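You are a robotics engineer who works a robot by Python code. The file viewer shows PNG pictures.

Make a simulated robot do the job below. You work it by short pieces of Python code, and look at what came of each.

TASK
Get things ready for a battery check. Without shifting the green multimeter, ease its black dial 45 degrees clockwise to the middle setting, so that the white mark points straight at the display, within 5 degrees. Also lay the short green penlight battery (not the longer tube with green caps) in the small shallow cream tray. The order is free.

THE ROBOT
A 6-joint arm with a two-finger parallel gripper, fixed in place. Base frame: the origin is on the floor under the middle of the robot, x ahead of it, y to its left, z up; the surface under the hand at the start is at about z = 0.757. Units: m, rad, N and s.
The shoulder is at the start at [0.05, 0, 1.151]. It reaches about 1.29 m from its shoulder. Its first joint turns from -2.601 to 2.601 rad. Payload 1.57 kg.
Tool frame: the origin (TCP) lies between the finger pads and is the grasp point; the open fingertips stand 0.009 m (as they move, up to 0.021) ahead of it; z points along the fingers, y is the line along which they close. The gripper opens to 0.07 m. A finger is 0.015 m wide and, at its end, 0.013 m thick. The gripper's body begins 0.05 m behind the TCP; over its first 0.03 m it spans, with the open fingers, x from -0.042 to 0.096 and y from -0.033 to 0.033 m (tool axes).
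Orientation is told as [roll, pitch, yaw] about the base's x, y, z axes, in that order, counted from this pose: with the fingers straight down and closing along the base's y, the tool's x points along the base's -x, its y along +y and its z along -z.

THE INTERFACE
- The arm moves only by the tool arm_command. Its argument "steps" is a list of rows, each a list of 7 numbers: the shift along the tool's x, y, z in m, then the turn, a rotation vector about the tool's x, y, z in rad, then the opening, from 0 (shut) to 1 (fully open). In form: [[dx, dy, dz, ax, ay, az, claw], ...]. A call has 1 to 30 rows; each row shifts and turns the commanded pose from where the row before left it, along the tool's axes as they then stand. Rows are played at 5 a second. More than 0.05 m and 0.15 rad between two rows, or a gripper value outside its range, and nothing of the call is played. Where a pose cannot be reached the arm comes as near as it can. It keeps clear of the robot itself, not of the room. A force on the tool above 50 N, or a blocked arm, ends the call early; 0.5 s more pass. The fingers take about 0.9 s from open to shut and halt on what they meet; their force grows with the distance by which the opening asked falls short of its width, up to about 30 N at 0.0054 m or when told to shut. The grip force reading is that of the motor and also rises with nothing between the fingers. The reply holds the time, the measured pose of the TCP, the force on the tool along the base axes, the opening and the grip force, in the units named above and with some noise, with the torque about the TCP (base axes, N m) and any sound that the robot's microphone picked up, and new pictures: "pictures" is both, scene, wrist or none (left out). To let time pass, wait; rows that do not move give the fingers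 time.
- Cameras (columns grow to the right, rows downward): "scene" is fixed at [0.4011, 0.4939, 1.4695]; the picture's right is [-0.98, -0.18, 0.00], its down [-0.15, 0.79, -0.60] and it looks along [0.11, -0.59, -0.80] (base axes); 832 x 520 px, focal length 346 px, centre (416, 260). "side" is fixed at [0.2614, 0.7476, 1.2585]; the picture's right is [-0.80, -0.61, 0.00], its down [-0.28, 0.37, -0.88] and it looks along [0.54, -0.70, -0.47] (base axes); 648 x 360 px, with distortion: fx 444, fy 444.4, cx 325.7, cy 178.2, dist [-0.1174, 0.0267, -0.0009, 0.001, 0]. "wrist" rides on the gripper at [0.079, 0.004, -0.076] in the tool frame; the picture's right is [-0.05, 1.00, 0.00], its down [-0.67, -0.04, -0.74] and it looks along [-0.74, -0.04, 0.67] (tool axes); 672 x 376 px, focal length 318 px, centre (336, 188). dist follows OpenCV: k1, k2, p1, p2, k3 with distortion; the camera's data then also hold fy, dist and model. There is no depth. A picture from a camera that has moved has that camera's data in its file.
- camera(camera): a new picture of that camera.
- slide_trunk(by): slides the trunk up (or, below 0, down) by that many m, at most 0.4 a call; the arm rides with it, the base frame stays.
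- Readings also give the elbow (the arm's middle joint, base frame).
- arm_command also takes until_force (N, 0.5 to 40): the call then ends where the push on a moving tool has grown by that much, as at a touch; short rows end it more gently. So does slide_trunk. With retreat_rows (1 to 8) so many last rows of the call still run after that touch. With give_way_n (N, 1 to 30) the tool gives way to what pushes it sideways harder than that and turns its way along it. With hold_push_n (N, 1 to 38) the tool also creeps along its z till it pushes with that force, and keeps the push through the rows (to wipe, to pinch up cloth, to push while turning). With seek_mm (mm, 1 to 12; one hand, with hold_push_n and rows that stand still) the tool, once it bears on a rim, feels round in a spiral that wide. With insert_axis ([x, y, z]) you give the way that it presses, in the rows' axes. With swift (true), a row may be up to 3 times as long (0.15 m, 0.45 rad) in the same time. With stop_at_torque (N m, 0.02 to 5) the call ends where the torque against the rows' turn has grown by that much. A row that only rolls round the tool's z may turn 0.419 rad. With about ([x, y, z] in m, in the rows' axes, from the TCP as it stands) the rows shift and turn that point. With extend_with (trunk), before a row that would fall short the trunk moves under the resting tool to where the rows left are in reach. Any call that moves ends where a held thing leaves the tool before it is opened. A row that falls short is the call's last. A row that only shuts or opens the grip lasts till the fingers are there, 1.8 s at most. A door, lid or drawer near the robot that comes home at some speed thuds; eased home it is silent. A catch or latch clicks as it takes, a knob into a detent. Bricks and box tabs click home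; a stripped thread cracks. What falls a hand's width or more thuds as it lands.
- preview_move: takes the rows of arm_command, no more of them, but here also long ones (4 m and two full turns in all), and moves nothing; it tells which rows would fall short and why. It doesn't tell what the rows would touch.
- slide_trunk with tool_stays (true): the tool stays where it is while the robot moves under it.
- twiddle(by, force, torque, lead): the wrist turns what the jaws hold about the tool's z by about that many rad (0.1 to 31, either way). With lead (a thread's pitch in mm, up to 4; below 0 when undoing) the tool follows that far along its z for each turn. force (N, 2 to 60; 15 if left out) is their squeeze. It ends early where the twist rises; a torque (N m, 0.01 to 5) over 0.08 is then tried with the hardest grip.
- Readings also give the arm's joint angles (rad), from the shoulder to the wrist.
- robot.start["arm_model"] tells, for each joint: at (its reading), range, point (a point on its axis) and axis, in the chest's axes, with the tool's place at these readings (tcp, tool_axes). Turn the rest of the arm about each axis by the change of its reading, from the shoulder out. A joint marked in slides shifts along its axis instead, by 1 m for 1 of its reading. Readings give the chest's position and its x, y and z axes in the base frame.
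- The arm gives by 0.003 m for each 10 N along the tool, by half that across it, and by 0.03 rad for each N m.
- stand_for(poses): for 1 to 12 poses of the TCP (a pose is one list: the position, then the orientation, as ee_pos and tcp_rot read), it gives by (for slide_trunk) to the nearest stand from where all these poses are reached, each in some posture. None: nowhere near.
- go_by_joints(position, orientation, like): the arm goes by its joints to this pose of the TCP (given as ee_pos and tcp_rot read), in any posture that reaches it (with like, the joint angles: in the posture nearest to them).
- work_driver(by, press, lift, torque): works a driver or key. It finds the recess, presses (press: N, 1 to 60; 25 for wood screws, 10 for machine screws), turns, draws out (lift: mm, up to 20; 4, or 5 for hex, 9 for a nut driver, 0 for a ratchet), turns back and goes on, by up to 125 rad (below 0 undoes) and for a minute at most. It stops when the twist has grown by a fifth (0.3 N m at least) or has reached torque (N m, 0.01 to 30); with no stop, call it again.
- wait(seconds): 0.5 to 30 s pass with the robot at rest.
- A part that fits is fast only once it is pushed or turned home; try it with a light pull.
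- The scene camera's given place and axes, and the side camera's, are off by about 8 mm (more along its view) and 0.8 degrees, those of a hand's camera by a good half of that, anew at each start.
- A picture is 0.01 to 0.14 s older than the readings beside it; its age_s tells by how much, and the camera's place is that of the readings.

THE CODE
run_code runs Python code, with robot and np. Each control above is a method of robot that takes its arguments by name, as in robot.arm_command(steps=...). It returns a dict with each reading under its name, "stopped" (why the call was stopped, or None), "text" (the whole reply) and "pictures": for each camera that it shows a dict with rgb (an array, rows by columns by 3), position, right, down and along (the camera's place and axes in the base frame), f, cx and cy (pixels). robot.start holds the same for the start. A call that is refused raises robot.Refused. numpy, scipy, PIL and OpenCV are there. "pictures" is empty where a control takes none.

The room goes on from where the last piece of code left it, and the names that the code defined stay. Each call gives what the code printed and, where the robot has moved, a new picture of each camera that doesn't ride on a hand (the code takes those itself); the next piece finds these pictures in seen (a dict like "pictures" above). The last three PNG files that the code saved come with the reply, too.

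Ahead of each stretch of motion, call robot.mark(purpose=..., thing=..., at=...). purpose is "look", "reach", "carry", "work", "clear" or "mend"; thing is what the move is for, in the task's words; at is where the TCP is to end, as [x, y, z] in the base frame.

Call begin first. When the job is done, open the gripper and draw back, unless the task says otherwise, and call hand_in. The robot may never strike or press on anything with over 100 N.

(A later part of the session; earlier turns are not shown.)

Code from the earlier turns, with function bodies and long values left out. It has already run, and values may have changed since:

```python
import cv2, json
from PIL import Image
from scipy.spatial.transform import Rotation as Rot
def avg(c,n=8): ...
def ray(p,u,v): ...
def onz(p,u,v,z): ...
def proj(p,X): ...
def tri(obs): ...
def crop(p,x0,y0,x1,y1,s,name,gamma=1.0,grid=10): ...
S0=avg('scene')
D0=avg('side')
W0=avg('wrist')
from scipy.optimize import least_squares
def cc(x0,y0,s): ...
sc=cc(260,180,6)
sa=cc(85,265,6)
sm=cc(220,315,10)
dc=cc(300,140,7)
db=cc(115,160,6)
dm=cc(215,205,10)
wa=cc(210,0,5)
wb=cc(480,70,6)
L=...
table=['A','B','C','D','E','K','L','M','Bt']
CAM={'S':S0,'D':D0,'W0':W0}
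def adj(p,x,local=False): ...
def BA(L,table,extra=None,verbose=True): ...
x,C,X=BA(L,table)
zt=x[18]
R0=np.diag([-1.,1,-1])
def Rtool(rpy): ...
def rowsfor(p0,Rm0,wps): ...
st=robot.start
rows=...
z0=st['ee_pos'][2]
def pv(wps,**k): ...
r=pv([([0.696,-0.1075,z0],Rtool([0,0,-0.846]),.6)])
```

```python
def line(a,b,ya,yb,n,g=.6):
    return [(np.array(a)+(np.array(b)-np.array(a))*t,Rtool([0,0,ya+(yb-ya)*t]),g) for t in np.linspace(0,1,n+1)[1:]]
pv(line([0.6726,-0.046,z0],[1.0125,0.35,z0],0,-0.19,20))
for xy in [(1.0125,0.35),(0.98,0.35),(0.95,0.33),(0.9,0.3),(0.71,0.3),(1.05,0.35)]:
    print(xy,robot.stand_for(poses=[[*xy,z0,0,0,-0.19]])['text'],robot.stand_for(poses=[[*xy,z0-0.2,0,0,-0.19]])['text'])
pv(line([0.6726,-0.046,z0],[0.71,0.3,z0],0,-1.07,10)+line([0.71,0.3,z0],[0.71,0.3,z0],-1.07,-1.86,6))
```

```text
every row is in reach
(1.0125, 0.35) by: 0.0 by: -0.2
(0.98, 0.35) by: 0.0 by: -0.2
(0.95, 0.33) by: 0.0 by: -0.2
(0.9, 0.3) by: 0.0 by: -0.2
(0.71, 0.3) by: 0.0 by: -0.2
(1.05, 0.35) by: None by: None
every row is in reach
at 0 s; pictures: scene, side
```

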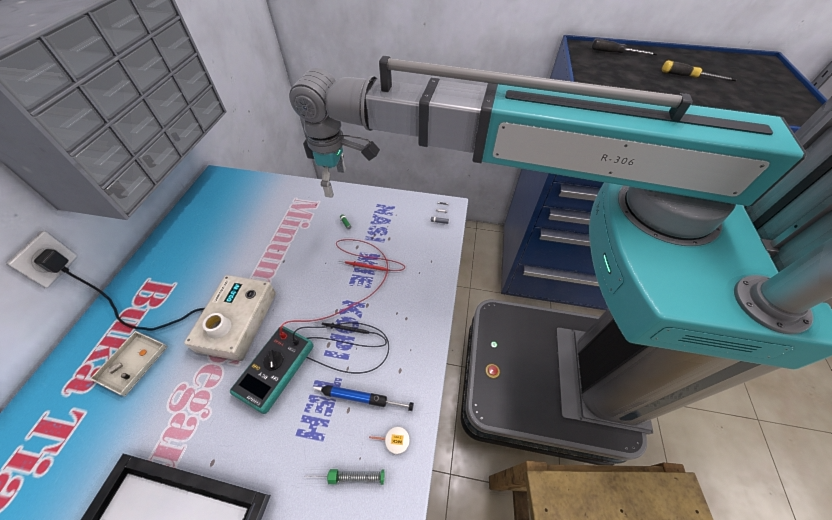

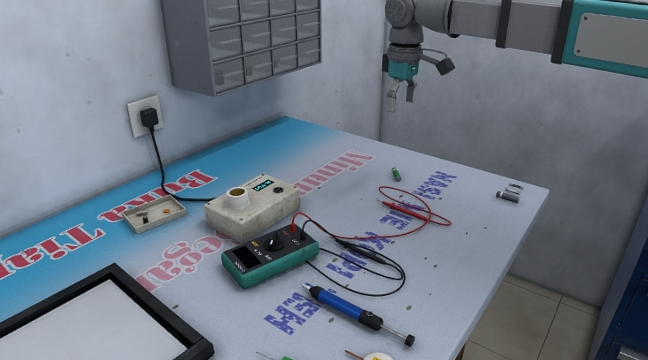

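```python
cur=dict(robot.start)
def upd(r,show=True):
    global cur
    cur=r
    if show: print({k:r.get(k) for k in ['clock','stopped','ee_pos','tcp_rot','wrist_force','ft_torque','finger_gap','grip_force']}); 
    return r
G=1.0
def ease(n):
    t=np.linspace(0,1,n+1)[1:]; return (1-np.cos(np.pi*t))/2
def plan(xy,yaw,g=None,n=None,via=None):
    p0=np.array(cur['ee_pos'],float); y0=cur['tcp_rot'][2]; g=G if g is None else g
    q=np.array([xy[0],xy[1],p0[2]])
    if n is None: n=int(max(2,np.ceil(np.linalg.norm(q-p0)/0.026),np.ceil(abs(yaw-y0)/0.09)))
    wps=[]
    for t in ease(n):
        if via is None: pos=p0+(q-p0)*t
        else: pos=(1-t)**2*p0+2*t*(1-t)*np.array([via[0],via[1],p0[2]])+t*t*q
        wps.append((pos,Rtool([0,0,y0+(yaw-y0)*t]),G+(g-G)*t))
    return rowsfor(p0,Rtool([0,0,y0]),wps),g
def move(xy,yaw,g=None,n=None,via=None,**k):
    global G
    rows,g=plan(xy,yaw,g,n,via)
    r=upd(robot.arm_command(steps=rows,**k)); G=g
    return r
def toz(z,**k): return upd(robot.slide_trunk(by=float(z-cur['ee_pos'][2]),**k))
bat=np.array([0.6962,-0.1075]); byaw=np.radians(-48.5)
robot.mark(purpose='reach',thing='short green penlight battery',at=[0.6962,-0.1075,0.781])
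r=move(bat,byaw,0.5); print(r['text'])
r=toz(0.825); print(r['text'])
W1=avg('wrist'); print({k:v for k,v in W1.items() if k!='rgb'})
crop(W1,0,0,672,376,2,'w.png',0.9,grid=50)
```

```text
{'clock': 2.4, 'stopped': None, 'ee_pos': [0.6956, -0.1097, 0.9646], 'tcp_rot': [-0.001, -0.001, -0.852], 'wrist_force': [-0.5, -0.1, 0.2], 'ft_torque': [-0.02, -0.02, 0.02], 'finger_gap': 0.0352, 'grip_force': 0.1}
clock: 2.4
ee_pos: [0.6956, -0.1097, 0.9646]
tcp_rot: [-0.001, -0.001, -0.852]
wrist_force: [-0.5, -0.1, 0.2]
ft_torque: [-0.02, -0.02, 0.02]
finger_gap: 0.0352
grip_force: 0.1
joint angles: [0.168, 0.0, 0.087, 0.087, -0.003, -1.571, 0.684]
elbow: [0.5976, -0.0905, 1.1508]
joints allow a turn about the tool's z of: [2.269, -3.665]
trunk travel left (down, up): [-0.646, 0.324]
chest position: [0.0004, -0.0001, 1.151]
chest axes: [[1.0, -0.0002, -0.0001], [0.0002, 1.0, 0.0001], [0.0001, -0.0001, 1.0]]
{'clock': 4.5, 'stopped': None, 'ee_pos': [0.6969, -0.1091, 0.8252], 'tcp_rot': [-0.001, -0.003, -0.85], 'wrist_force': [0.2, 0.4, 0.2], 'ft_torque': [0.01, 0.02, 0.0], 'finger_gap': 0.0352, 'grip_force': 0.0}
clock: 4.5
ee_pos: [0.6969, -0.1091, 0.8252]
tcp_rot: [-0.001, -0.003, -0.85]
wrist_force: [0.2, 0.4, 0.2]
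ft_torque: [0.01, 0.02, 0.0]
finger_gap: 0.0352
grip_force: 0.0
joint angles: [0.168, 0.0, 0.087, 0.087, -0.003, -1.571, 0.684]
elbow: [0.5977, -0.0911, 1.0119]
trunk travel left (down, up): [-0.506, 0.464]
chest position: [0.0002, -0.0008, 1.0104]
chest axes: [[1.0, -0.0002, -0.0001], [0.0002, 1.0, 0.0], [0.0001, 0.0, 1.0]]
{'position': array([ 0.6481, -0.0473,  0.9001]), 'right': array([ 0.7858,  0.6186, -0.0014]), 'down': array([ 0.4125, -0.5222,  0.7464]), 'along': array([ 0.461 , -0.5871, -0.6654]), 'f': 317.8, 'cx': 336.0, 'cy': 188.0, 'age_s': 0.033}
at 4 s; pictures: scene, side, w.png
```

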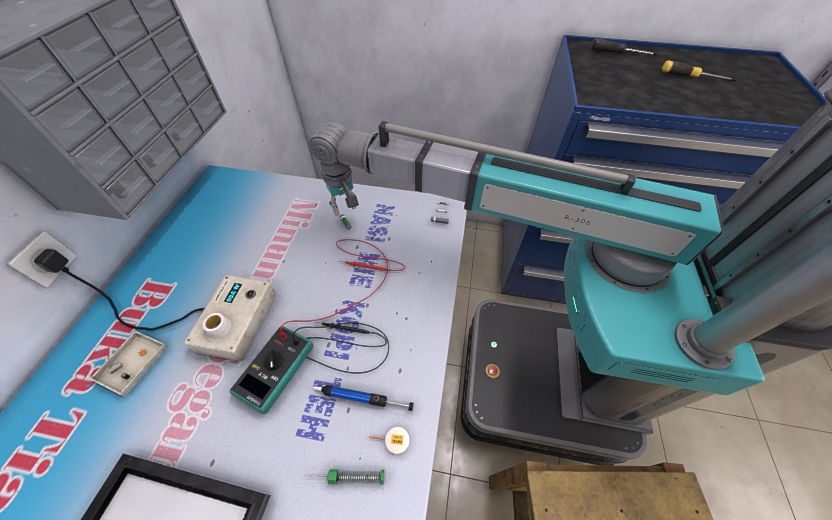

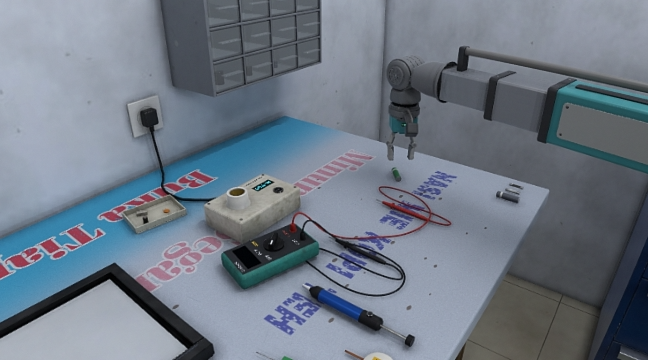

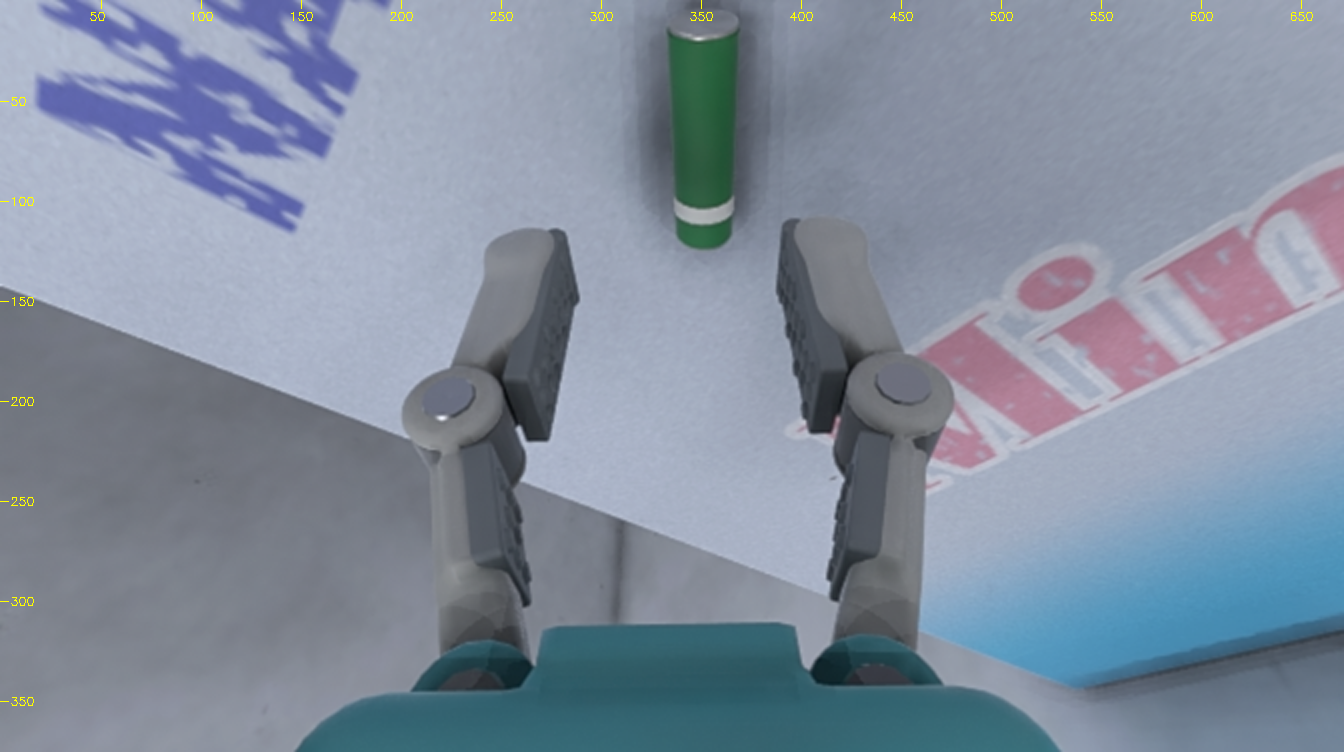

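```python
def tf(r): return np.array(r['ee_pos']),Rtool(r['tcp_rot'])
p1,R1=tf(cur)
for lab,Wc in [('raw',W1),('adj',adj(W1,x[12:18]))]:
    print(lab)
    for nm,uv in [('minus L',(667/2,27/2)),('minus R',(739/2,22/2)),('plus L',(676/2,232/2)),('plus R',(732/2,230/2))]:
        Q=onz(Wc,*uv,zt+0.0072); print(nm,Q.round(4),(R1.T@(Q-p1)).round(4))
    print('E',onz(Wc,1057/2,283/2,zt).round(4),X['E'].round(4))
    for nm,uv,yy in [('L tip near',(566/2,232/2),-.0176),('L tip far',(579/2,298/2),-.0176),('R tip near',(783/2,222/2),.0176),('R tip far',(777/2,286/2),.0176),('L heel far',(549/2,439/2),-.0176),('R heel far',(809/2,431/2),.0176),('L heel near',(528/2,380/2),-.0176),('R heel near',(821/2,371/2),.0176)]:
        o=R1.T@(Wc['position']-p1); d=R1.T@ray(Wc,*uv); print(nm,(o+d*(yy-o[1])/d[1]).round(4))
    for a,b in [((566,232),(783,222)),((579,298),(777,286)),((549,439),(809,431)),((528,380),(821,371))]:
        o=R1.T@(Wc['position']-p1); d1=R1.T@ray(Wc,a[0]/2,a[1]/2); d2=R1.T@ray(Wc,b[0]/2,b[1]/2)
        s=np.linalg.lstsq(np.c_[-d1,d2],[0,0.0352,0],rcond=None)[0]; print('mid',(o+(s[0]*d1+s[1]*d2)/2).round(4))
```

```text
raw
minus L [ 0.6768 -0.0856  0.765 ] [0.0311 0.0004 0.0601]
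minus R [ 0.6873 -0.0762  0.765 ] [0.0312 0.0146 0.0601]
plus L [ 0.7084 -0.1225  0.765 ] [-0.0175 -0.0002  0.0602]
plus R [ 0.7192 -0.1133  0.765 ] [-0.0176  0.014   0.0602]
E [ 0.8089 -0.0722  0.7578] [ 0.8032 -0.0801  0.7578]
L tip near [ 0.0149 -0.0176  0.0158]
L tip far [ 0.0008 -0.0176  0.015 ]
R tip near [0.0222 0.0176 0.0055]
R tip far [0.0096 0.0176 0.0057]
L heel far [ 0.0055 -0.0176 -0.021 ]
R heel far [ 0.0143  0.0176 -0.0275]
L heel near [ 0.0188 -0.0176 -0.0214]
R heel near [ 0.026   0.0176 -0.0281]
mid [0.018  0.001  0.0116]
mid [0.0045 0.001  0.0112]
mid [ 0.0091  0.0011 -0.0237]
mid [ 0.0217  0.0011 -0.0242]
adj
minus L [ 0.678  -0.0882  0.765 ] [ 0.0283 -0.0003  0.0601]
minus R [ 0.6884 -0.0789  0.765 ] [0.0285 0.0136 0.0601]
plus L [ 0.7091 -0.1244  0.765 ] [-0.0193 -0.0009  0.0602]
plus R [ 0.7196 -0.1152  0.765 ] [-0.0194  0.0131  0.0602]
E [ 0.8076 -0.0749  0.7578] [ 0.8032 -0.0801  0.7578]
L tip near [ 0.0134 -0.0176  0.0154]
L tip far [-0.0003 -0.0176  0.0147]
R tip near [0.0155 0.0176 0.0126]
R tip far [0.0023 0.0176 0.0128]
L heel far [ 0.0041 -0.0176 -0.02  ]
R heel far [ 0.0075  0.0176 -0.0224]
L heel near [ 0.0171 -0.0176 -0.0205]
R heel near [ 0.0197  0.0176 -0.0229]
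mid [0.0143 0.0003 0.0142]
mid [0.0008 0.0002 0.0139]
mid [ 0.0055  0.0004 -0.021 ]
mid [ 0.0181  0.0004 -0.0215]
at 4 s; pictures: none, as the robot has not moved
```

```python
CAM['W1']=W1
def rect(p,x0,x1,y0,y1,z,res):
    xs=np.arange(x0,x1,res); ys=np.arange(y1,y0,-res)
    XX,YY=np.meshgrid(xs,ys); Q=np.c_[XX.ravel(),YY.ravel(),np.full(XX.size,z)]
    uv=proj(p,Q); ok=((Q-p['position'])@p['along']>0.02)
    uv[~ok]=-100
    uv=(uv-0.5).astype(np.float32).reshape(*XX.shape,2)
    return cv2.remap(p['rgb'],uv[...,0],uv[...,1],cv2.INTER_CUBIC)
Cc={c:adj(p,x[0:6] if c=='S' else x[6:12] if c=='D' else x[12:18]) for c,p in CAM.items()}
ims=[rect(Cc[c],0.5,1.2,-0.35,0.15,zt,0.001) for c in ['S','D','W0','W1']]
Image.fromarray(np.vstack([np.hstack(ims[:2]),np.hstack(ims[2:])])).save('a.png')
```

```text
at 4 s; pictures: a.png
```

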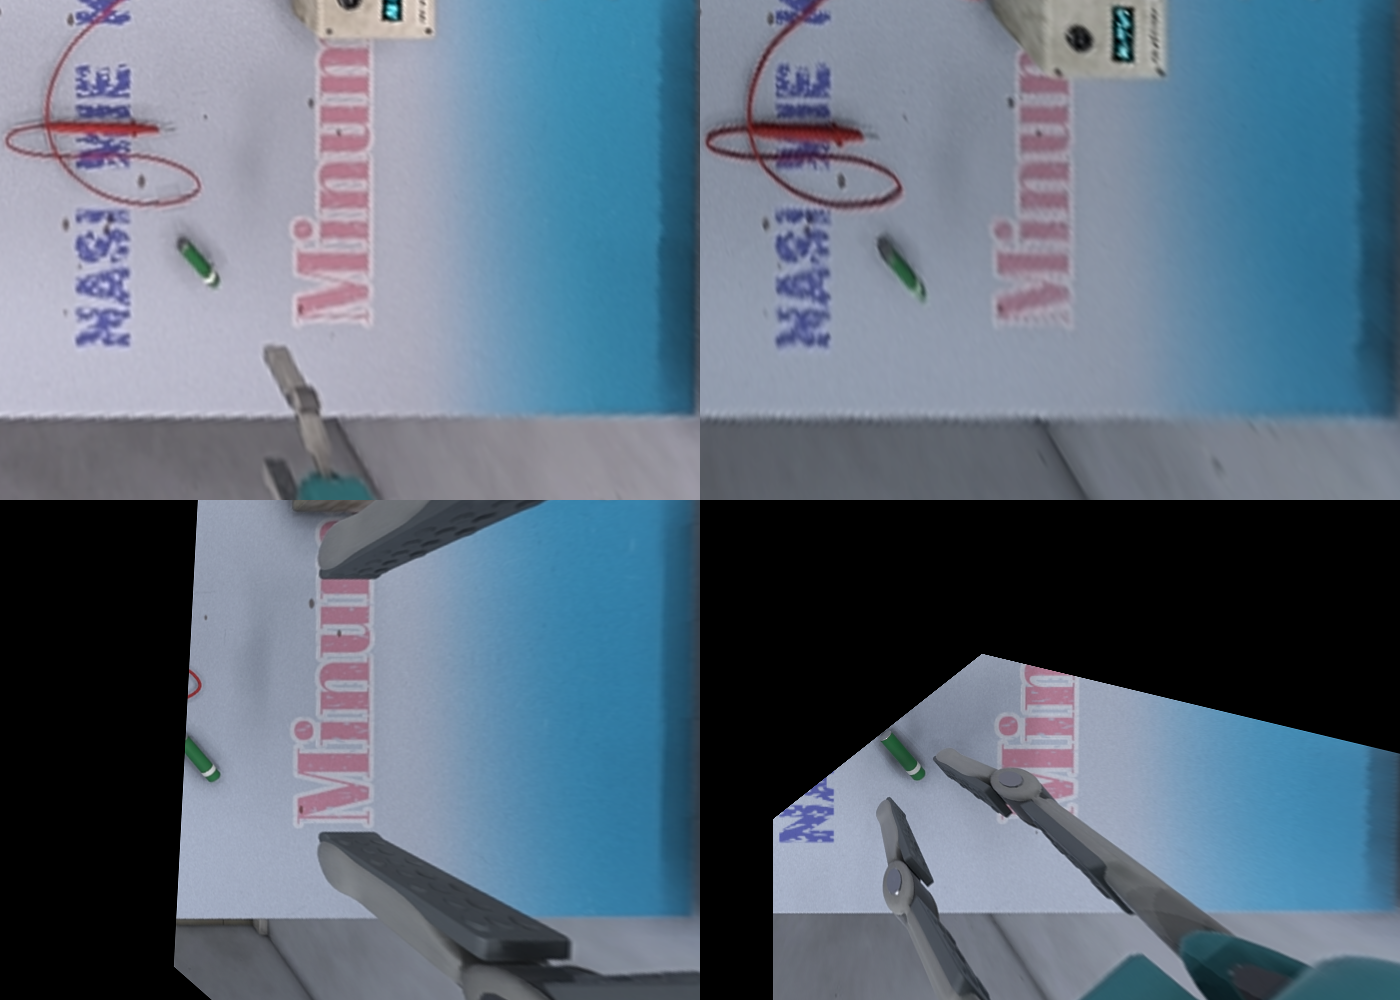

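```python
def camsof(x): return {c:adj(p,x[0:6] if c=='S' else x[6:12] if c=='D' else x[12:18]) for c,p in CAM.items()}
def feat(im,s=1.5):
    g=im[...,1].astype(np.float32); g=np.log(g+10)
    return cv2.GaussianBlur(g,(0,0),s)
def match(Cc,ref,c,xy,h=0.018,sr=0.009,res=0.0005,z=None):
    z=zt if z is None else z
    a=rect(Cc[ref],xy[0]-h,xy[0]+h+1e-7,xy[1]-h-1e-7,xy[1]+h,z,res)
    b=rect(Cc[c],xy[0]-h-sr,xy[0]+h+sr+1e-7,xy[1]-h-sr-1e-7,xy[1]+h+sr,z,res)
    if (b.sum(2)==0).mean()>0.1 or (a.sum(2)==0).any(): return None
    fa=feat(a,1.0 if ref in 'SD' else 3); fb=feat(b,1.0 if c in 'SD' else 3)
    gx=cv2.Sobel(fa,cv2.CV_32F,1,0);gy=cv2.Sobel(fa,cv2.CV_32F,0,1)
    ev=np.linalg.eigvalsh(np.array([[(gx*gx).mean(),(gx*gy).mean()],[(gx*gy).mean(),(gy*gy).mean()]]))
    if ev[0]<0.004 : return None
    m=cv2.matchTemplate(fb,fa,cv2.TM_CCOEFF_NORMED); _,sco,_,(i,j)=cv2.minMaxLoc(m)
    if sco<0.92 or min(i,j)<1 or i>m.shape[1]-2 or j>m.shape[0]-2: return None
    sub=lambda l,c0,r:0.5*(l-r)/(l-2*c0+r)
    di=i+sub(*m[j,i-1:i+2])-sr/res; dj=j+sub(*m[j-1:j+2,i])-sr/res
    return np.array([xy[0]+di*res,xy[1]-dj*res,z]),sco
def automatch(Cc,pts,views,**k):
    out={}
    for xy in pts:
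        o={}
        for c in views:
            m=match(Cc,'S',c,xy,**k)
            if m: o[c]=tuple(proj(Cc[c],m[0])[0])
        if o: o['S']=tuple(proj(Cc['S'],[*xy,zt])[0]); out['p%.3f_%.3f'%tuple(xy)]=o
    return out
pts=[(xx,yy) for xx in (0.59,0.615) for yy in (-0.185,-0.165,-0.13,-0.09,0.06,0.14,0.3,0.36,0.42,0.47)]+[(xx,yy) for xx in (0.81,0.83,0.86) for yy in (-0.16,-0.12,-0.095,-0.07,-0.045,0.0,0.05,0.36,0.42,0.48)]+[(xx,yy) for xx in (1.05,1.09) for yy in (0.17,0.21,0.45,0.52)]
A=automatch(Cc,pts,['D','W0','W1'])
print({c:sum(c in o for o in A.values()) for c in CAM})
L['E']['W1']=(1057/2,283/2)
L['corner']={'W0':(483/2,567/2),'W1':(1085/2,688/2)}
TP={'W1':(p1,R1)}
padobs=[((566,232),(783,222)),((579,298),(777,286)),((549,439),(809,431)),((528,380),(821,371))]
def pads(Wc,p,Rm,obs,gap):
    out=[]
    for a,b in obs:
        o=Rm.T@(Wc['position']-p); d1=Rm.T@ray(Wc,a[0]/2,a[1]/2); d2=Rm.T@ray(Wc,b[0]/2,b[1]/2)
        s=np.linalg.lstsq(np.c_[-d1,d2],[0,gap,0],rcond=None)[0]; out.append((o+(s[0]*d1+s[1]*d2)/2, s[1]*d2-s[0]*d1))
    return out
def extra(Xd,x,C):
    r=[]
    for m,d in pads(C['W1'],p1,R1,padobs,0.037): r+=[m[1]/0.0007,d[0]/0.0005,d[2]/0.0005]
    return r
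L2={**L,**A}; table2=table+list(A)+['corner']
x,C,X=BA(L2,table2,extra); zt=x[18]
for g in (0.0352,0.0387): print([m.round(4) for m,d in pads(C['W1'],p1,R1,padobs,g)])
for nm,uv in [('minus L',(667/2,27/2)),('minus R',(739/2,22/2)),('plus L',(676/2,232/2)),('plus R',(732/2,230/2))]:
    Q=onz(C['W1'],*uv,zt+0.0072); print(nm,Q.round(4),(R1.T@(Q-p1)).round(4))
```

```text
{'S': 47, 'D': 47, 'W0': 20, 'W1': 10}
cost 16.76327247053092 
 [[ 0.0033  0.0023  0.0042 -0.0053  0.0035 -0.0002]
 [-0.0024  0.0001  0.0042 -0.0034 -0.      0.0052]
 [-0.0003  0.003   0.0104 -0.0067 -0.0007 -0.0033]] 0.757274256804145
A [ 0.8084 -0.1599  0.7573] {'S': [-0.1, 0.2], 'D': [0.2, 0.0], 'W0': [-0.1, 0.3]}
B [0.8186 0.0461 0.7573] {'S': [0.1, 0.1], 'D': [0.0, -0.1], 'W0': [0.0, 0.2]}
C [0.8462 0.0161 0.7573] {'S': [0.0, -0.0], 'D': [-0.0, 0.2], 'W0': [-0.1, 0.1]}
D [0.7125 0.0317 0.7573] {'S': [0.2, -0.0], 'D': [-0.1, 0.2], 'W0': [-0.1, 0.1]}
E [ 0.8108 -0.0803  0.7573] {'S': [0.1, 0.2], 'D': [-0.0, 0.2], 'W0': [0.4, 0.2], 'W1': [-0.2, 0.2]}
K [ 0.649  -0.0324  0.7573] {'S': [-0.0, 0.0], 'D': [0.0, -0.0]}
L [ 0.5734 -0.0755  0.7573] {'S': [-0.1, -0.0], 'D': [0.0, 0.0]}
M [0.7866 0.1797 0.7573] {'S': [-0.0, 0.1], 'W0': [-0.1, -0.1]}
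Bt [1.0472 0.1548 0.7573] {'S': [-0.0, 0.2], 'D': [0.1, -0.2]}
F [0.8055 0.1443 0.8076] {'S': [0.0, 0.0], 'D': [0.0, 0.0], 'W0': [0.0, 0.1]}
G [0.8979 0.1446 0.8076] {'S': [-0.0, 0.0], 'D': [0.0, 0.0]}
H [0.8976 0.2974 0.8078] {'S': [0.0, -0.0], 'D': [-0.0, -0.0]}
I [0.805  0.2969 0.8077] {'S': [-0.0, 0.0], 'D': [0.0, 0.0]}
orange [1.0107 0.3267 0.7622] {'S': [-0.1, -0.0], 'D': [0.1, 0.2], 'W0': [0.0, 0.3]}
d1 [0.7587 0.3344 0.7903] {'S': [-0.0, 0.0], 'D': [0.0, 0.0]}
d2 [0.7026 0.3506 0.7905] {'S': [-0.1, 0.0], 'D': [0.1, 0.0]}
d3 [0.7086 0.3743 0.7901] {'S': [0.1, -0.0], 'D': [-0.1, -0.0]}
d4 [0.7652 0.3573 0.7896] {'S': [0.1, -0.0], 'D': [-0.1, -0.0]}
t1 [1.0497 0.289  0.7703] {'S': [-0.0, 0.0], 'D': [0.0, 0.0]}
t2 [0.9703 0.3045 0.7709] {'S': [-0.3, 0.1], 'D': [0.6, 0.1], 'W0': [-0.0, -0.0]}
t3 [0.9853 0.4129 0.7755] {'S': [-0.4, 0.1], 'D': [0.9, 0.1]}
t4 [1.0703 0.3948 0.7688] {'S': [-0.1, 0.0], 'D': [0.0, -0.2], 'W0': [-0.0, -1.2]}
mark [0.7133 0.3132 0.8057] {'S': [0.1, -0.0], 'D': [-0.1, -0.0]}
bcap [1.009  0.3778 0.773 ] {'S': [-0.0, -0.3], 'D': [0.0, 0.4], 'W0': [0.2, 0.4]}
corner [ 1.2036 -0.2627  0.7573] {'W0': [2.2, 0.4], 'W1': [-0.7, -0.0]}
p0.590_-0.185 [ 0.5978 -0.1862  0.7573] {'D': [-0.1, -0.0], 'S': [0.1, -0.0]}
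p0.590_-0.165 [ 0.5976 -0.1661  0.7573] {'D': [-0.1, -0.0], 'S': [0.1, 0.0]}
p0.590_-0.130 [ 0.5979 -0.131   0.7573] {'D': [0.0, -0.0], 'S': [-0.0, 0.0]}
p0.590_-0.090 [ 0.5978 -0.091   0.7573] {'D': [0.0, 0.0], 'S': [-0.0, -0.0]}
p0.590_0.060 [0.5974 0.0591 0.7573] {'D': [-0.0, -0.0], 'S': [0.0, 0.0]}
p0.590_0.140 [0.5972 0.139  0.7573] {'D': [-0.0, 0.0], 'S': [-0.0, -0.0]}
p0.590_0.360 [0.5965 0.3587 0.7573] {'D': [-0.0, -0.0], 'S': [0.1, 0.0]}
p0.590_0.420 [0.5964 0.4186 0.7573] {'D': [-0.0, -0.1], 'S': [0.1, 0.0]}
p0.615_-0.185 [ 0.6233 -0.1863  0.7573] {'D': [-0.0, -0.1], 'W1': [-0.1, -0.1], 'S': [-0.1, -0.0]}
p0.615_-0.165 [ 0.6228 -0.1662  0.7573] {'D': [-0.1, -0.0], 'S': [0.1, -0.0]}
p0.615_-0.130 [ 0.6229 -0.131   0.7573] {'D': [0.0, -0.0], 'S': [0.0, 0.0]}
p0.615_-0.090 [ 0.6228 -0.0911  0.7573] {'D': [-0.0, 0.0], 'S': [0.0, -0.0]}
p0.615_0.060 [0.6223 0.059  0.7573] {'D': [-0.0, -0.0], 'S': [0.0, 0.0]}
p0.615_0.140 [0.6225 0.139  0.7573] {'D': [0.1, 0.1], 'S': [-0.1, -0.0]}
p0.615_0.360 [0.6216 0.3588 0.7573] {'D': [-0.0, -0.0], 'S': [0.0, 0.0]}
p0.615_0.420 [0.6214 0.4187 0.7573] {'D': [-0.0, -0.0], 'S': [0.0, 0.0]}
p0.810_-0.160 [ 0.8183 -0.1614  0.7573] {'D': [0.0, -0.0], 'W0': [-0.0, 0.0], 'S': [0.0, 0.0]}
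p0.810_-0.120 [ 0.8181 -0.1214  0.7573] {'D': [-0.0, 0.0], 'W0': [-0.0, 0.0], 'S': [0.0, 0.0]}
p0.810_-0.095 [ 0.8182 -0.0964  0.7573] {'D': [0.0, -0.0], 'W0': [-0.1, 0.0], 'W1': [0.0, -0.1], 'S': [-0.0, -0.0]}
p0.810_-0.070 [ 0.8182 -0.0714  0.7573] {'D': [0.0, -0.0], 'W0': [-0.1, 0.0], 'W1': [0.0, -0.1], 'S': [-0.0, -0.0]}
p0.810_-0.045 [ 0.8181 -0.0466  0.7573] {'D': [0.0, -0.1], 'W0': [0.1, 0.1], 'W1': [0.0, -0.1], 'S': [-0.0, -0.1]}
p0.810_0.000 [ 0.8178 -0.0012  0.7573] {'D': [-0.0, -0.0], 'W0': [0.0, 0.0], 'S': [0.0, -0.0]}
p0.810_0.050 [0.8178 0.0488 0.7573] {'D': [0.0, -0.0], 'W0': [0.1, -0.0], 'S': [-0.0, -0.0]}
p0.810_0.420 [0.8164 0.4189 0.7573] {'D': [-0.0, -0.0], 'S': [0.1, 0.0]}
p0.830_-0.095 [ 0.8383 -0.0963  0.7573] {'D': [-0.0, 0.0], 'W0': [-0.0, -0.0], 'W1': [-0.1, -0.0], 'S': [-0.0, 0.0]}
p0.830_-0.070 [ 0.8382 -0.0716  0.7572] {'D': [0.1, -0.0], 'W0': [-0.1, -0.1], 'W1': [0.2, 0.0], 'S': [-0.0, -0.0]}
p0.830_-0.045 [ 0.838  -0.0465  0.7573] {'D': [0.0, -0.0], 'W0': [-0.1, -0.0], 'W1': [0.1, 0.0], 'S': [0.0, -0.0]}
p0.830_0.000 [ 0.8379 -0.0012  0.7573] {'D': [-0.0, -0.0], 'W0': [-0.0, -0.0], 'S': [-0.0, 0.0]}
p0.830_0.050 [0.8378 0.0487 0.7573] {'D': [-0.0, 0.0], 'W0': [0.0, -0.0], 'S': [-0.0, -0.0]}
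p0.830_0.360 [0.8367 0.359  0.7573] {'D': [-0.0, -0.0], 'S': [0.0, 0.0]}
p0.830_0.420 [0.8365 0.4189 0.7573] {'D': [-0.1, -0.0], 'S': [0.0, -0.0]}
p0.860_-0.160 [ 0.8686 -0.1616  0.7573] {'D': [-0.0, 0.1], 'W0': [-0.1, -0.0], 'S': [-0.0, -0.0]}
p0.860_-0.120 [ 0.8685 -0.1216  0.7573] {'D': [-0.1, -0.0], 'W0': [-0.1, -0.0], 'W1': [-0.0, -0.1], 'S': [-0.0, -0.0]}
p0.860_-0.095 [ 0.8684 -0.0965  0.7573] {'D': [-0.0, 0.0], 'W0': [-0.1, 0.0], 'W1': [-0.1, -0.1], 'S': [-0.0, -0.0]}
p0.860_-0.070 [ 0.8685 -0.0716  0.7573] {'D': [0.0, -0.0], 'W0': [-0.1, 0.0], 'W1': [0.0, -0.1], 'S': [-0.1, -0.1]}
p0.860_-0.045 [ 0.8682 -0.0464  0.7573] {'D': [-0.0, -0.0], 'W0': [-0.0, -0.1], 'S': [-0.0, -0.0]}
p0.860_0.000 [ 0.8681 -0.0013  0.7573] {'D': [0.0, -0.0], 'W0': [-0.0, -0.1], 'S': [-0.0, -0.0]}
p0.860_0.050 [0.8679 0.0488 0.7573] {'D': [-0.0, -0.0], 'W0': [0.0, -0.1], 'S': [-0.0, -0.0]}
p0.860_0.360 [0.8668 0.359  0.7573] {'D': [-0.0, 0.0], 'S': [0.0, -0.0]}
p0.860_0.420 [0.8665 0.419  0.7573] {'D': [-0.0, -0.0], 'S': [0.0, 0.0]}
p1.050_0.170 [1.0581 0.1689 0.7573] {'D': [-0.1, -0.0], 'S': [0.0, -0.0]}
p1.050_0.210 [1.0581 0.209  0.7573] {'D': [-0.0, 0.0], 'S': [-0.0, -0.0]}
p1.050_0.450 [1.057  0.4493 0.7573] {'D': [-0.1, -0.0], 'S': [0.1, -0.0]}
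p1.050_0.520 [1.0568 0.5192 0.7573] {'D': [-0.1, -0.0], 'S': [0.1, -0.0]}
p1.090_0.170 [1.0982 0.1687 0.7573] {'D': [-0.2, -0.1], 'W0': [0.2, 0.1], 'S': [0.2, -0.1]}
p1.090_0.210 [1.0982 0.2089 0.7573] {'D': [-0.1, 0.0], 'S': [0.1, -0.1]}
p1.090_0.520 [1.0969 0.5193 0.7573] {'D': [-0.2, -0.0], 'S': [0.1, -0.0]}
[array([ 0.0077, -0.    ,  0.0159]), array([-0.0058, -0.0001,  0.0155]), array([-0.0009,  0.0002, -0.0194]), array([ 0.0117,  0.0002, -0.0198])]
[array([ 0.0016, -0.0003,  0.0245]), array([-0.0132, -0.0004,  0.024 ]), array([-0.0078, -0.0001, -0.0143]), array([ 0.0061, -0.0001, -0.0148])]
minus L [ 0.682  -0.0933  0.7645] [ 0.0219 -0.0007  0.0607]
minus R [ 0.6923 -0.084   0.7645] [0.0221 0.0131 0.0606]
plus L [ 0.7129 -0.1293  0.7645] [-0.0256 -0.0012  0.0608]
plus R [ 0.7234 -0.1202  0.7645] [-0.0256  0.0127  0.0608]
at 4 s; pictures: none, as the robot has not moved
```

```python
bat=np.array([0.7023,-0.1064]); byaw=np.radians(-49.3)
robot.mark(purpose='reach',thing='short green penlight battery',at=[0.7023,-0.1064,0.7805])
move(bat,byaw,0.5,n=2)
toz(0.7805)
W2=avg('wrist',4); p2,R2=tf(cur)
crop(W2,186,40,486,260,4,'a.png',0.9,grid=20)
print(cur['text'])
```

```text
{'clock': 5.1, 'stopped': None, 'ee_pos': [0.7007, -0.1069, 0.8242], 'tcp_rot': [-0.004, -0.003, -0.86], 'wrist_force': [-0.1, 0.1, 0.6], 'ft_torque': [-0.01, 0.03, 0.01], 'finger_gap': 0.0352, 'grip_force': 0.1}
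{'clock': 6.2, 'stopped': None, 'ee_pos': [0.7014, -0.1065, 0.7815], 'tcp_rot': [-0.004, -0.003, -0.858], 'wrist_force': [0.4, 0.8, 0.1], 'ft_torque': [-0.03, 0.03, 0.01], 'finger_gap': 0.0352, 'grip_force': 0.1}
clock: 6.2
ee_pos: [0.7014, -0.1065, 0.7815]
tcp_rot: [-0.004, -0.003, -0.858]
wrist_force: [0.4, 0.8, 0.1]
ft_torque: [-0.03, 0.03, 0.01]
finger_gap: 0.0352
grip_force: 0.1
joint angles: [0.161, 0.0, 0.089, 0.089, -0.003, -1.571, 0.698]
elbow: [0.5993, -0.0894, 0.9672]
trunk travel left (down, up): [-0.462, 0.508]
chest position: [-0.0001, 0.0005, 0.9663]
chest axes: [[1.0, -0.0002, -0.0001], [0.0002, 1.0, 0.0], [0.0001, 0.0, 1.0]]
at 6 s; pictures: scene, side, a.png
```

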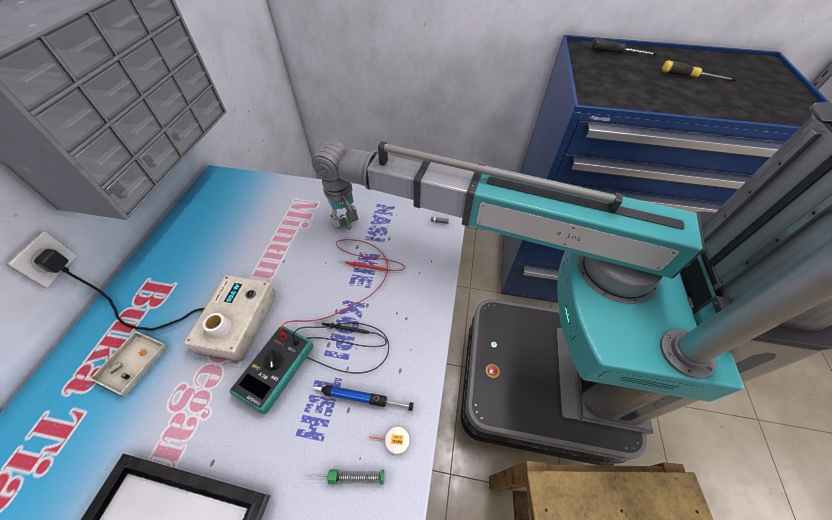

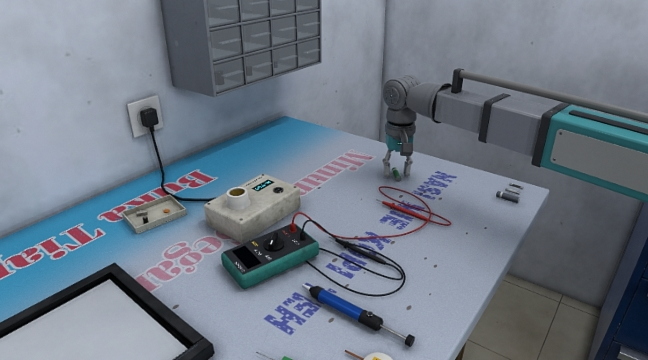

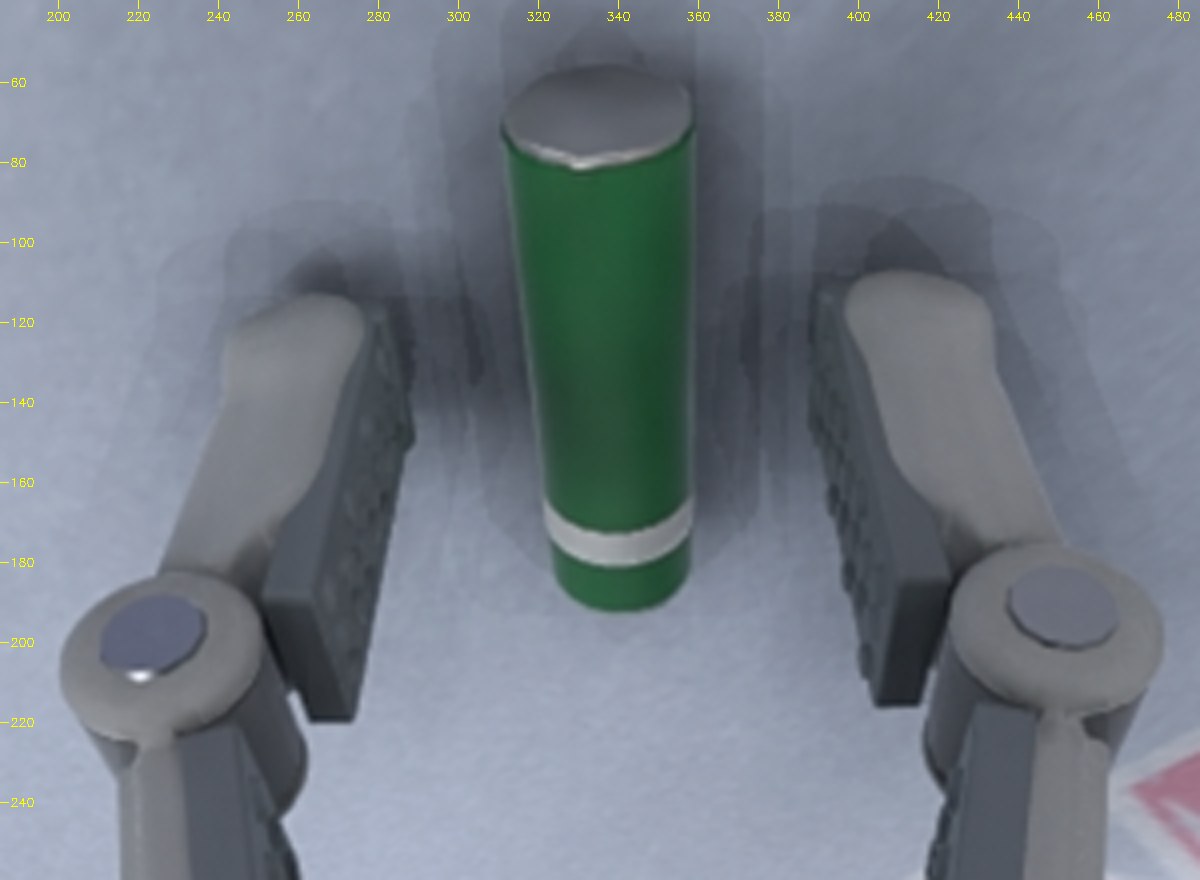

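```python
p0_,R0_=tf(robot.start)
def tray_(Wc,p,Rm,uv): return Rm.T@(Wc['position']-p),Rm.T@ray(Wc,*uv)
for xx in (0.006,0.008,0.010,0.012):
    out=[]
    for Wc,p,Rm,uvs in [(C['W0'],p0_,R0_,[(283/2,470/2),(1083/2,449/2)]),(C['W1'],p1,R1,[(448/2,397/2),(903/2,384/2)])]:
        Q=[]
        for uv in uvs:
            o,d=tray_(Wc,p,Rm,uv); Q.append(o+d*(xx-o[0])/d[0])
        out.append((round(Q[1][1]-Q[0][1],4),round((Q[1][2]+Q[0][2])/2,4)))
    print(xx,out,out[0][0]-out[1][0])
for Wc,p,Rm,uvs in [(C['W0'],p0_,R0_,[(447/2,277/2),(905/2,258/2)]),(C['W1'],p1,R1,[(566/2,232/2),(783/2,222/2)])]:
    for uv in uvs:
        o,d=tray_(Wc,p,Rm,uv); print((o+d*(0.0068-o[0])/d[0]).round(4))
W2c=adj(W2,x[12:18]); k=cc(186,40,4)
for uv in [k(502,120),k(694,112),k(553,568),k(691,562)]:
    Q=onz(W2c,*uv,zt+0.007); print(Q.round(4),(R2.T@(Q-p2)).round(4))
```

```text
0.006 [(np.float64(0.094), np.float64(-0.028)), (np.float64(0.0589), np.float64(-0.0173))] 0.0351
0.008 [(np.float64(0.091), np.float64(-0.0294)), (np.float64(0.057), np.float64(-0.019))] 0.033999999999999996
0.01 [(np.float64(0.088), np.float64(-0.0307)), (np.float64(0.0552), np.float64(-0.0207))] 0.032799999999999996
0.012 [(np.float64(0.085), np.float64(-0.0321)), (np.float64(0.0533), np.float64(-0.0224))] 0.031700000000000006
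[ 0.0068 -0.0359  0.0064]
[0.0068 0.034  0.0065]
[ 0.0068 -0.0179  0.017 ]
[0.0068 0.0178 0.0173]
[ 0.6817 -0.0932  0.7643] [ 0.023  -0.0062  0.0172]
[ 0.6924 -0.0841  0.7643] [0.0229 0.008  0.0171]
[ 0.7136 -0.1306  0.7643] [-0.0261 -0.0064  0.0173]
[ 0.7242 -0.1211  0.7643] [-0.0259  0.0078  0.0173]
at 6 s; pictures: none, as the robot has not moved
```

```python
upd(robot.slide_trunk(by=-0.002))
r=upd(robot.arm_command(steps=[[0,0,0,0,0,0,0.27],[0,0,0,0,0,0,0.13]])); G=0.13
W3=avg('wrist',4); p3,R3=tf(cur)
crop(W3,186,40,486,260,4,'a.png',0.9,grid=20)
print(cur['text'])
```

```text
{'clock': 6.9, 'stopped': None, 'ee_pos': [0.7009, -0.1072, 0.7798], 'tcp_rot': [-0.004, -0.003, -0.858], 'wrist_force': [-0.3, 0.1, 0.6], 'ft_torque': [0.0, -0.02, 0.0], 'finger_gap': 0.0352, 'grip_force': 0.0}
{'clock': 8.5, 'stopped': None, 'ee_pos': [0.701, -0.1072, 0.7799], 'tcp_rot': [-0.004, -0.003, -0.858], 'wrist_force': [-1.1, 0.4, 0.5], 'ft_torque': [0.03, -0.02, 0.02], 'finger_gap': 0.0136, 'grip_force': 18.0}
clock: 8.5
ee_pos: [0.701, -0.1072, 0.7799]
tcp_rot: [-0.004, -0.003, -0.858]
wrist_force: [-1.1, 0.4, 0.5]
mean force: [-0.26, 0.17, 0.18]
ft_torque: [0.03, -0.02, 0.02]
finger_gap: 0.0136
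grip_force: 18.0
joint angles: [0.161, 0.0, 0.091, 0.091, -0.003, -1.571, 0.698]
elbow: [0.6012, -0.0893, 0.9657]
joints allow a turn about the tool's z of: [2.269, -3.665]
trunk travel left (down, up): [-0.46, 0.51]
chest position: [0.0006, -0.0008, 0.9656]
chest axes: [[1.0, -0.0001, -0.0001], [0.0001, 1.0, 0.0], [0.0001, 0.0, 1.0]]
at 9 s; pictures: scene, side, a.png
```

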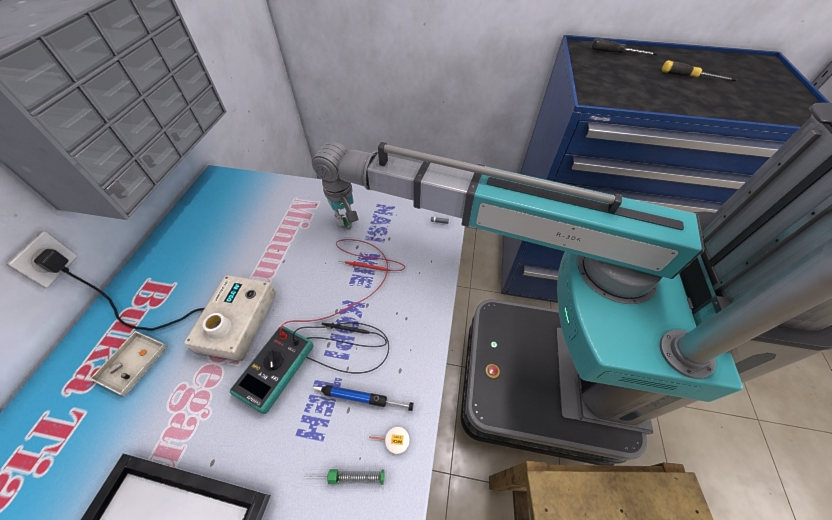

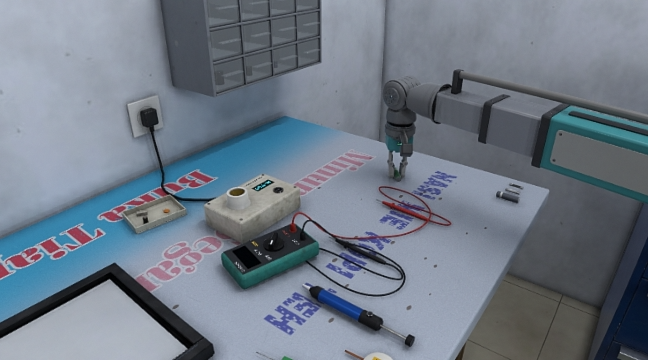

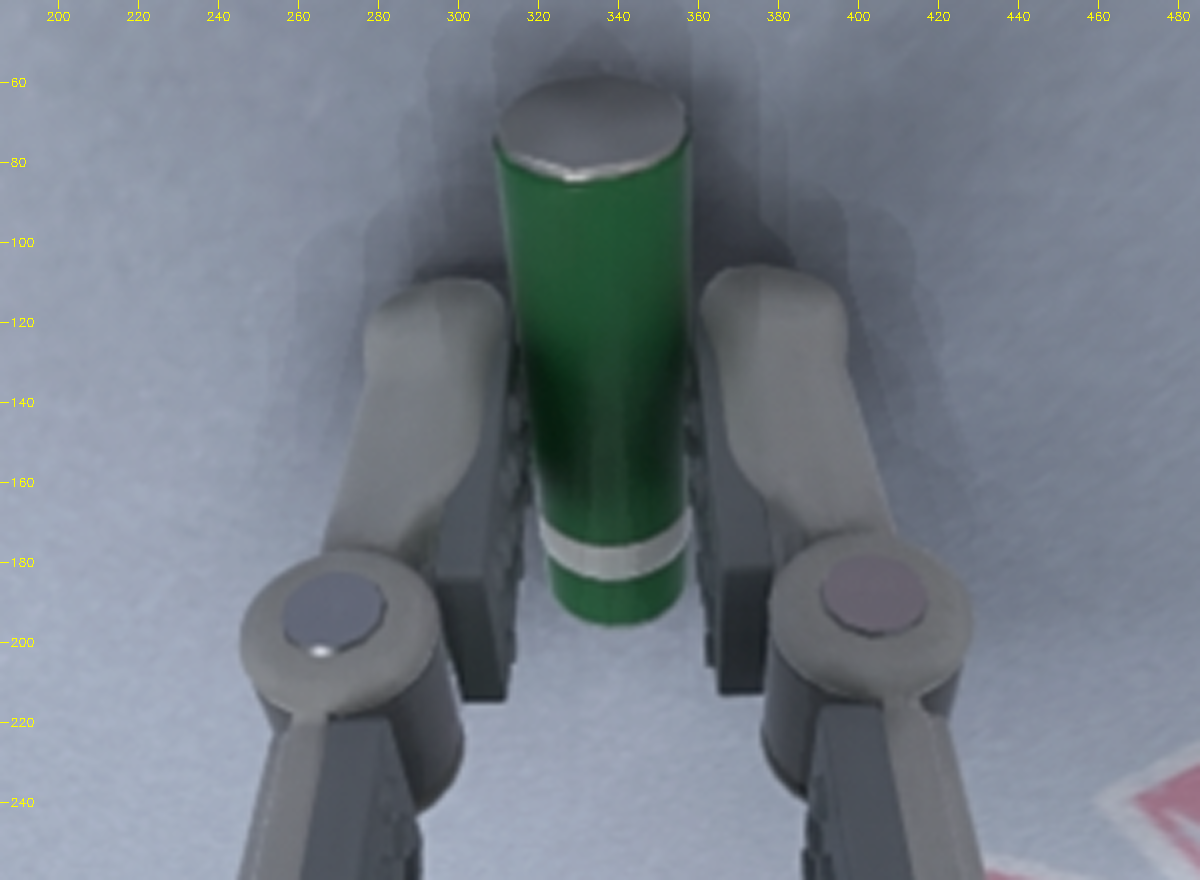

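```python
tgt=np.array([1.0205,0.3455]); tyaw=np.radians(-11)
robot.mark(purpose='carry',thing='short green penlight battery to the cream tray',at=[1.0205,0.3455,0.782])
toz(0.885)
print(cur['finger_gap'],cur['grip_force'])
rows,_=plan(tgt,tyaw,via=(0.80,0.17)); print(len(rows),robot.preview_move(steps=rows)['text'])
if cur['finger_gap']>0.012:
    move(tgt,tyaw,via=(0.80,0.17))
    W4=avg('wrist',6); p4,R4=tf(cur)
    crop(W4,0,0,672,376,2,'w.png',0.9,grid=50)
```

```text
{'clock': 10.1, 'stopped': None, 'ee_pos': [0.7021, -0.1064, 0.8855], 'tcp_rot': [-0.004, -0.003, -0.858], 'wrist_force': [0.2, 0.4, 0.0], 'ft_torque': [0.02, 0.0, 0.0], 'finger_gap': 0.0136, 'grip_force': 18.4}
0.0136 18.4
22 every row is in reach
{'clock': 14.9, 'stopped': None, 'ee_pos': [1.0205, 0.3444, 0.8842], 'tcp_rot': [0.002, 0.001, -0.193], 'wrist_force': [-0.6, 0.1, -0.9], 'ft_torque': [0.0, -0.03, 0.0], 'finger_gap': 0.0136, 'grip_force': 18.3}
at 15 s; pictures: scene, side, w.png
```

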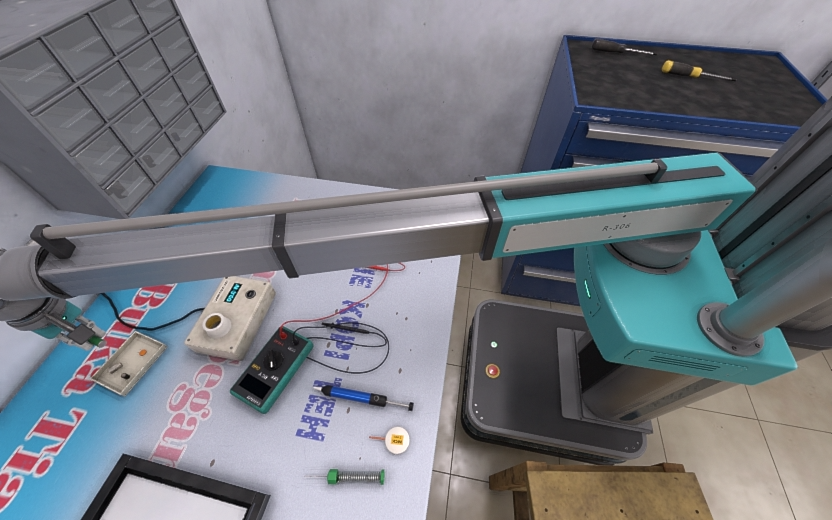

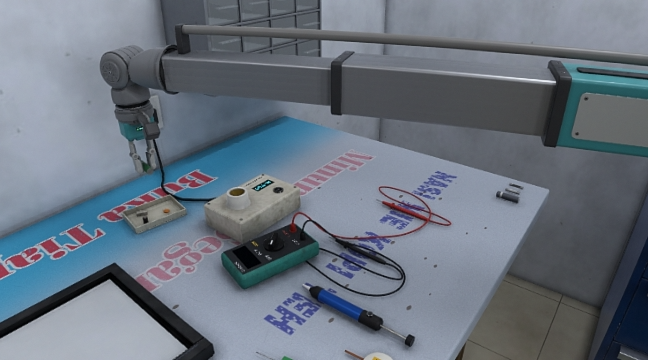

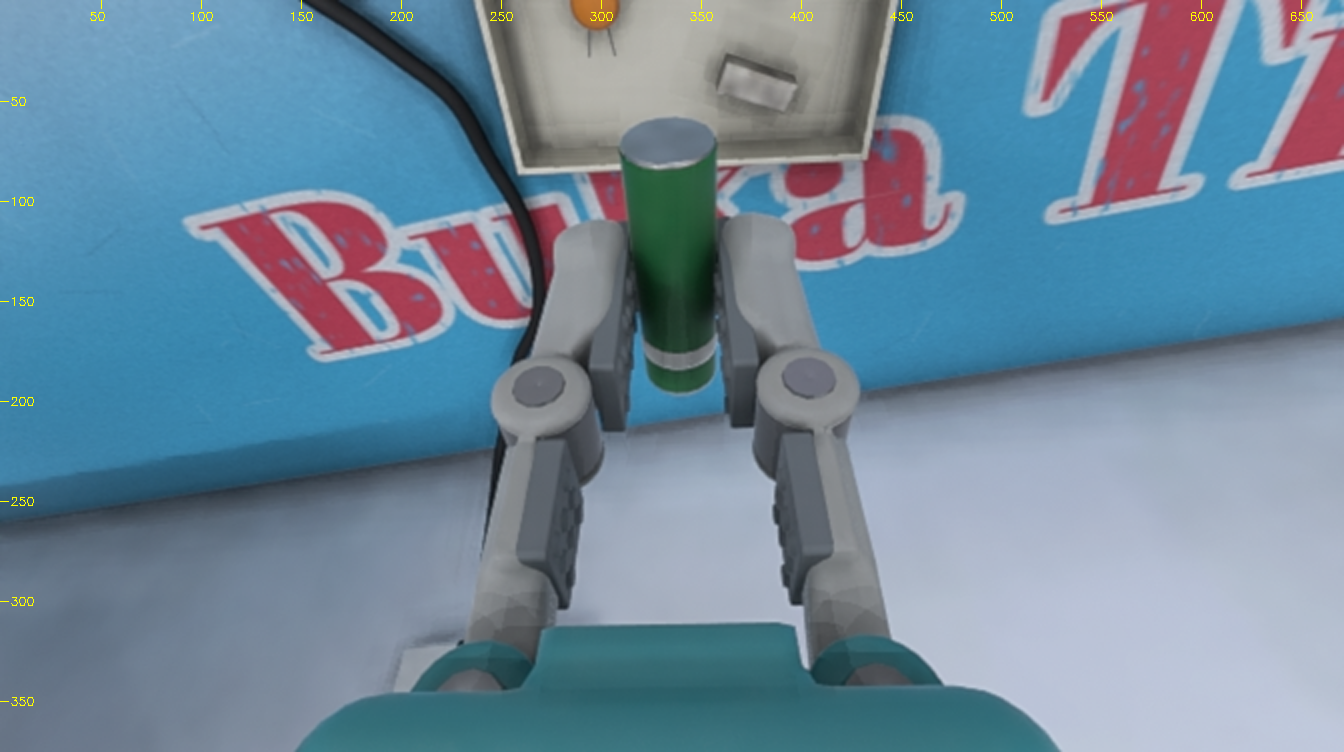

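```python
toz(0.815)
W5=avg('wrist',6); p5,R5=tf(cur)
crop(W5,166,0,506,200,4,'a.png',0.9,grid=20)
W4c=adj(W4,x[12:18])
for nm,uv,z in [('t1',(519/2,174/2),0.7705),('t4',(867/2,159/2),0.7705),('orange tip',(597/2,30/2),0.761),('or L',(571/2,3/2),.761),('or R',(620/2,3/2),.761),('leg1',(589/2,56/2),0.76),('leg2',(616/2,55/2),0.76),('cr1',(725/2,55/2),0.7595),('cr2',(796/2,76/2),0.7595),('cr3',(717/2,93/2),0.766),('cr4',(786/2,112/2),0.766)]:
    Q=onz(W4c,*uv,z); print(nm,Q.round(4),(R5.T@(Q-p5)).round(4))
```

```text
{'clock': 16.2, 'stopped': None, 'ee_pos': [1.0224, 0.3441, 0.8161], 'tcp_rot': [0.002, 0.001, -0.193], 'wrist_force': [-0.3, 0.4, -0.2], 'ft_torque': [0.02, -0.01, -0.01], 'finger_gap': 0.0136, 'grip_force': 17.9}
t1 [1.0479 0.2858 0.7705] [-0.0363 -0.0524  0.0455]
t4 [1.0699 0.395  0.7705] [-0.0369  0.0589  0.0457]
orange tip [1.0159 0.3227 0.761 ] [ 0.0022 -0.0223  0.0551]
or L [1.0075 0.318  0.761 ] [ 0.0095 -0.0285  0.0551]
or R [1.0108 0.3312 0.761 ] [ 0.0088 -0.015   0.0551]
leg1 [1.0225 0.3179 0.76  ] [-0.0052 -0.0258  0.056 ]
leg2 [1.0242 0.3257 0.76  ] [-0.0053 -0.0178  0.0561]
cr1 [1.0322 0.3569 0.7595] [-0.0072  0.0143  0.0566]
cr2 [1.0435 0.3767 0.7595] [-0.0145  0.0359  0.0567]
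cr3 [1.0397 0.3527 0.766 ] [-0.0154  0.0117  0.0501]
cr4 [1.0506 0.3721 0.766 ] [-0.0224  0.0328  0.0501]
at 16 s; pictures: scene, side, a.png
```

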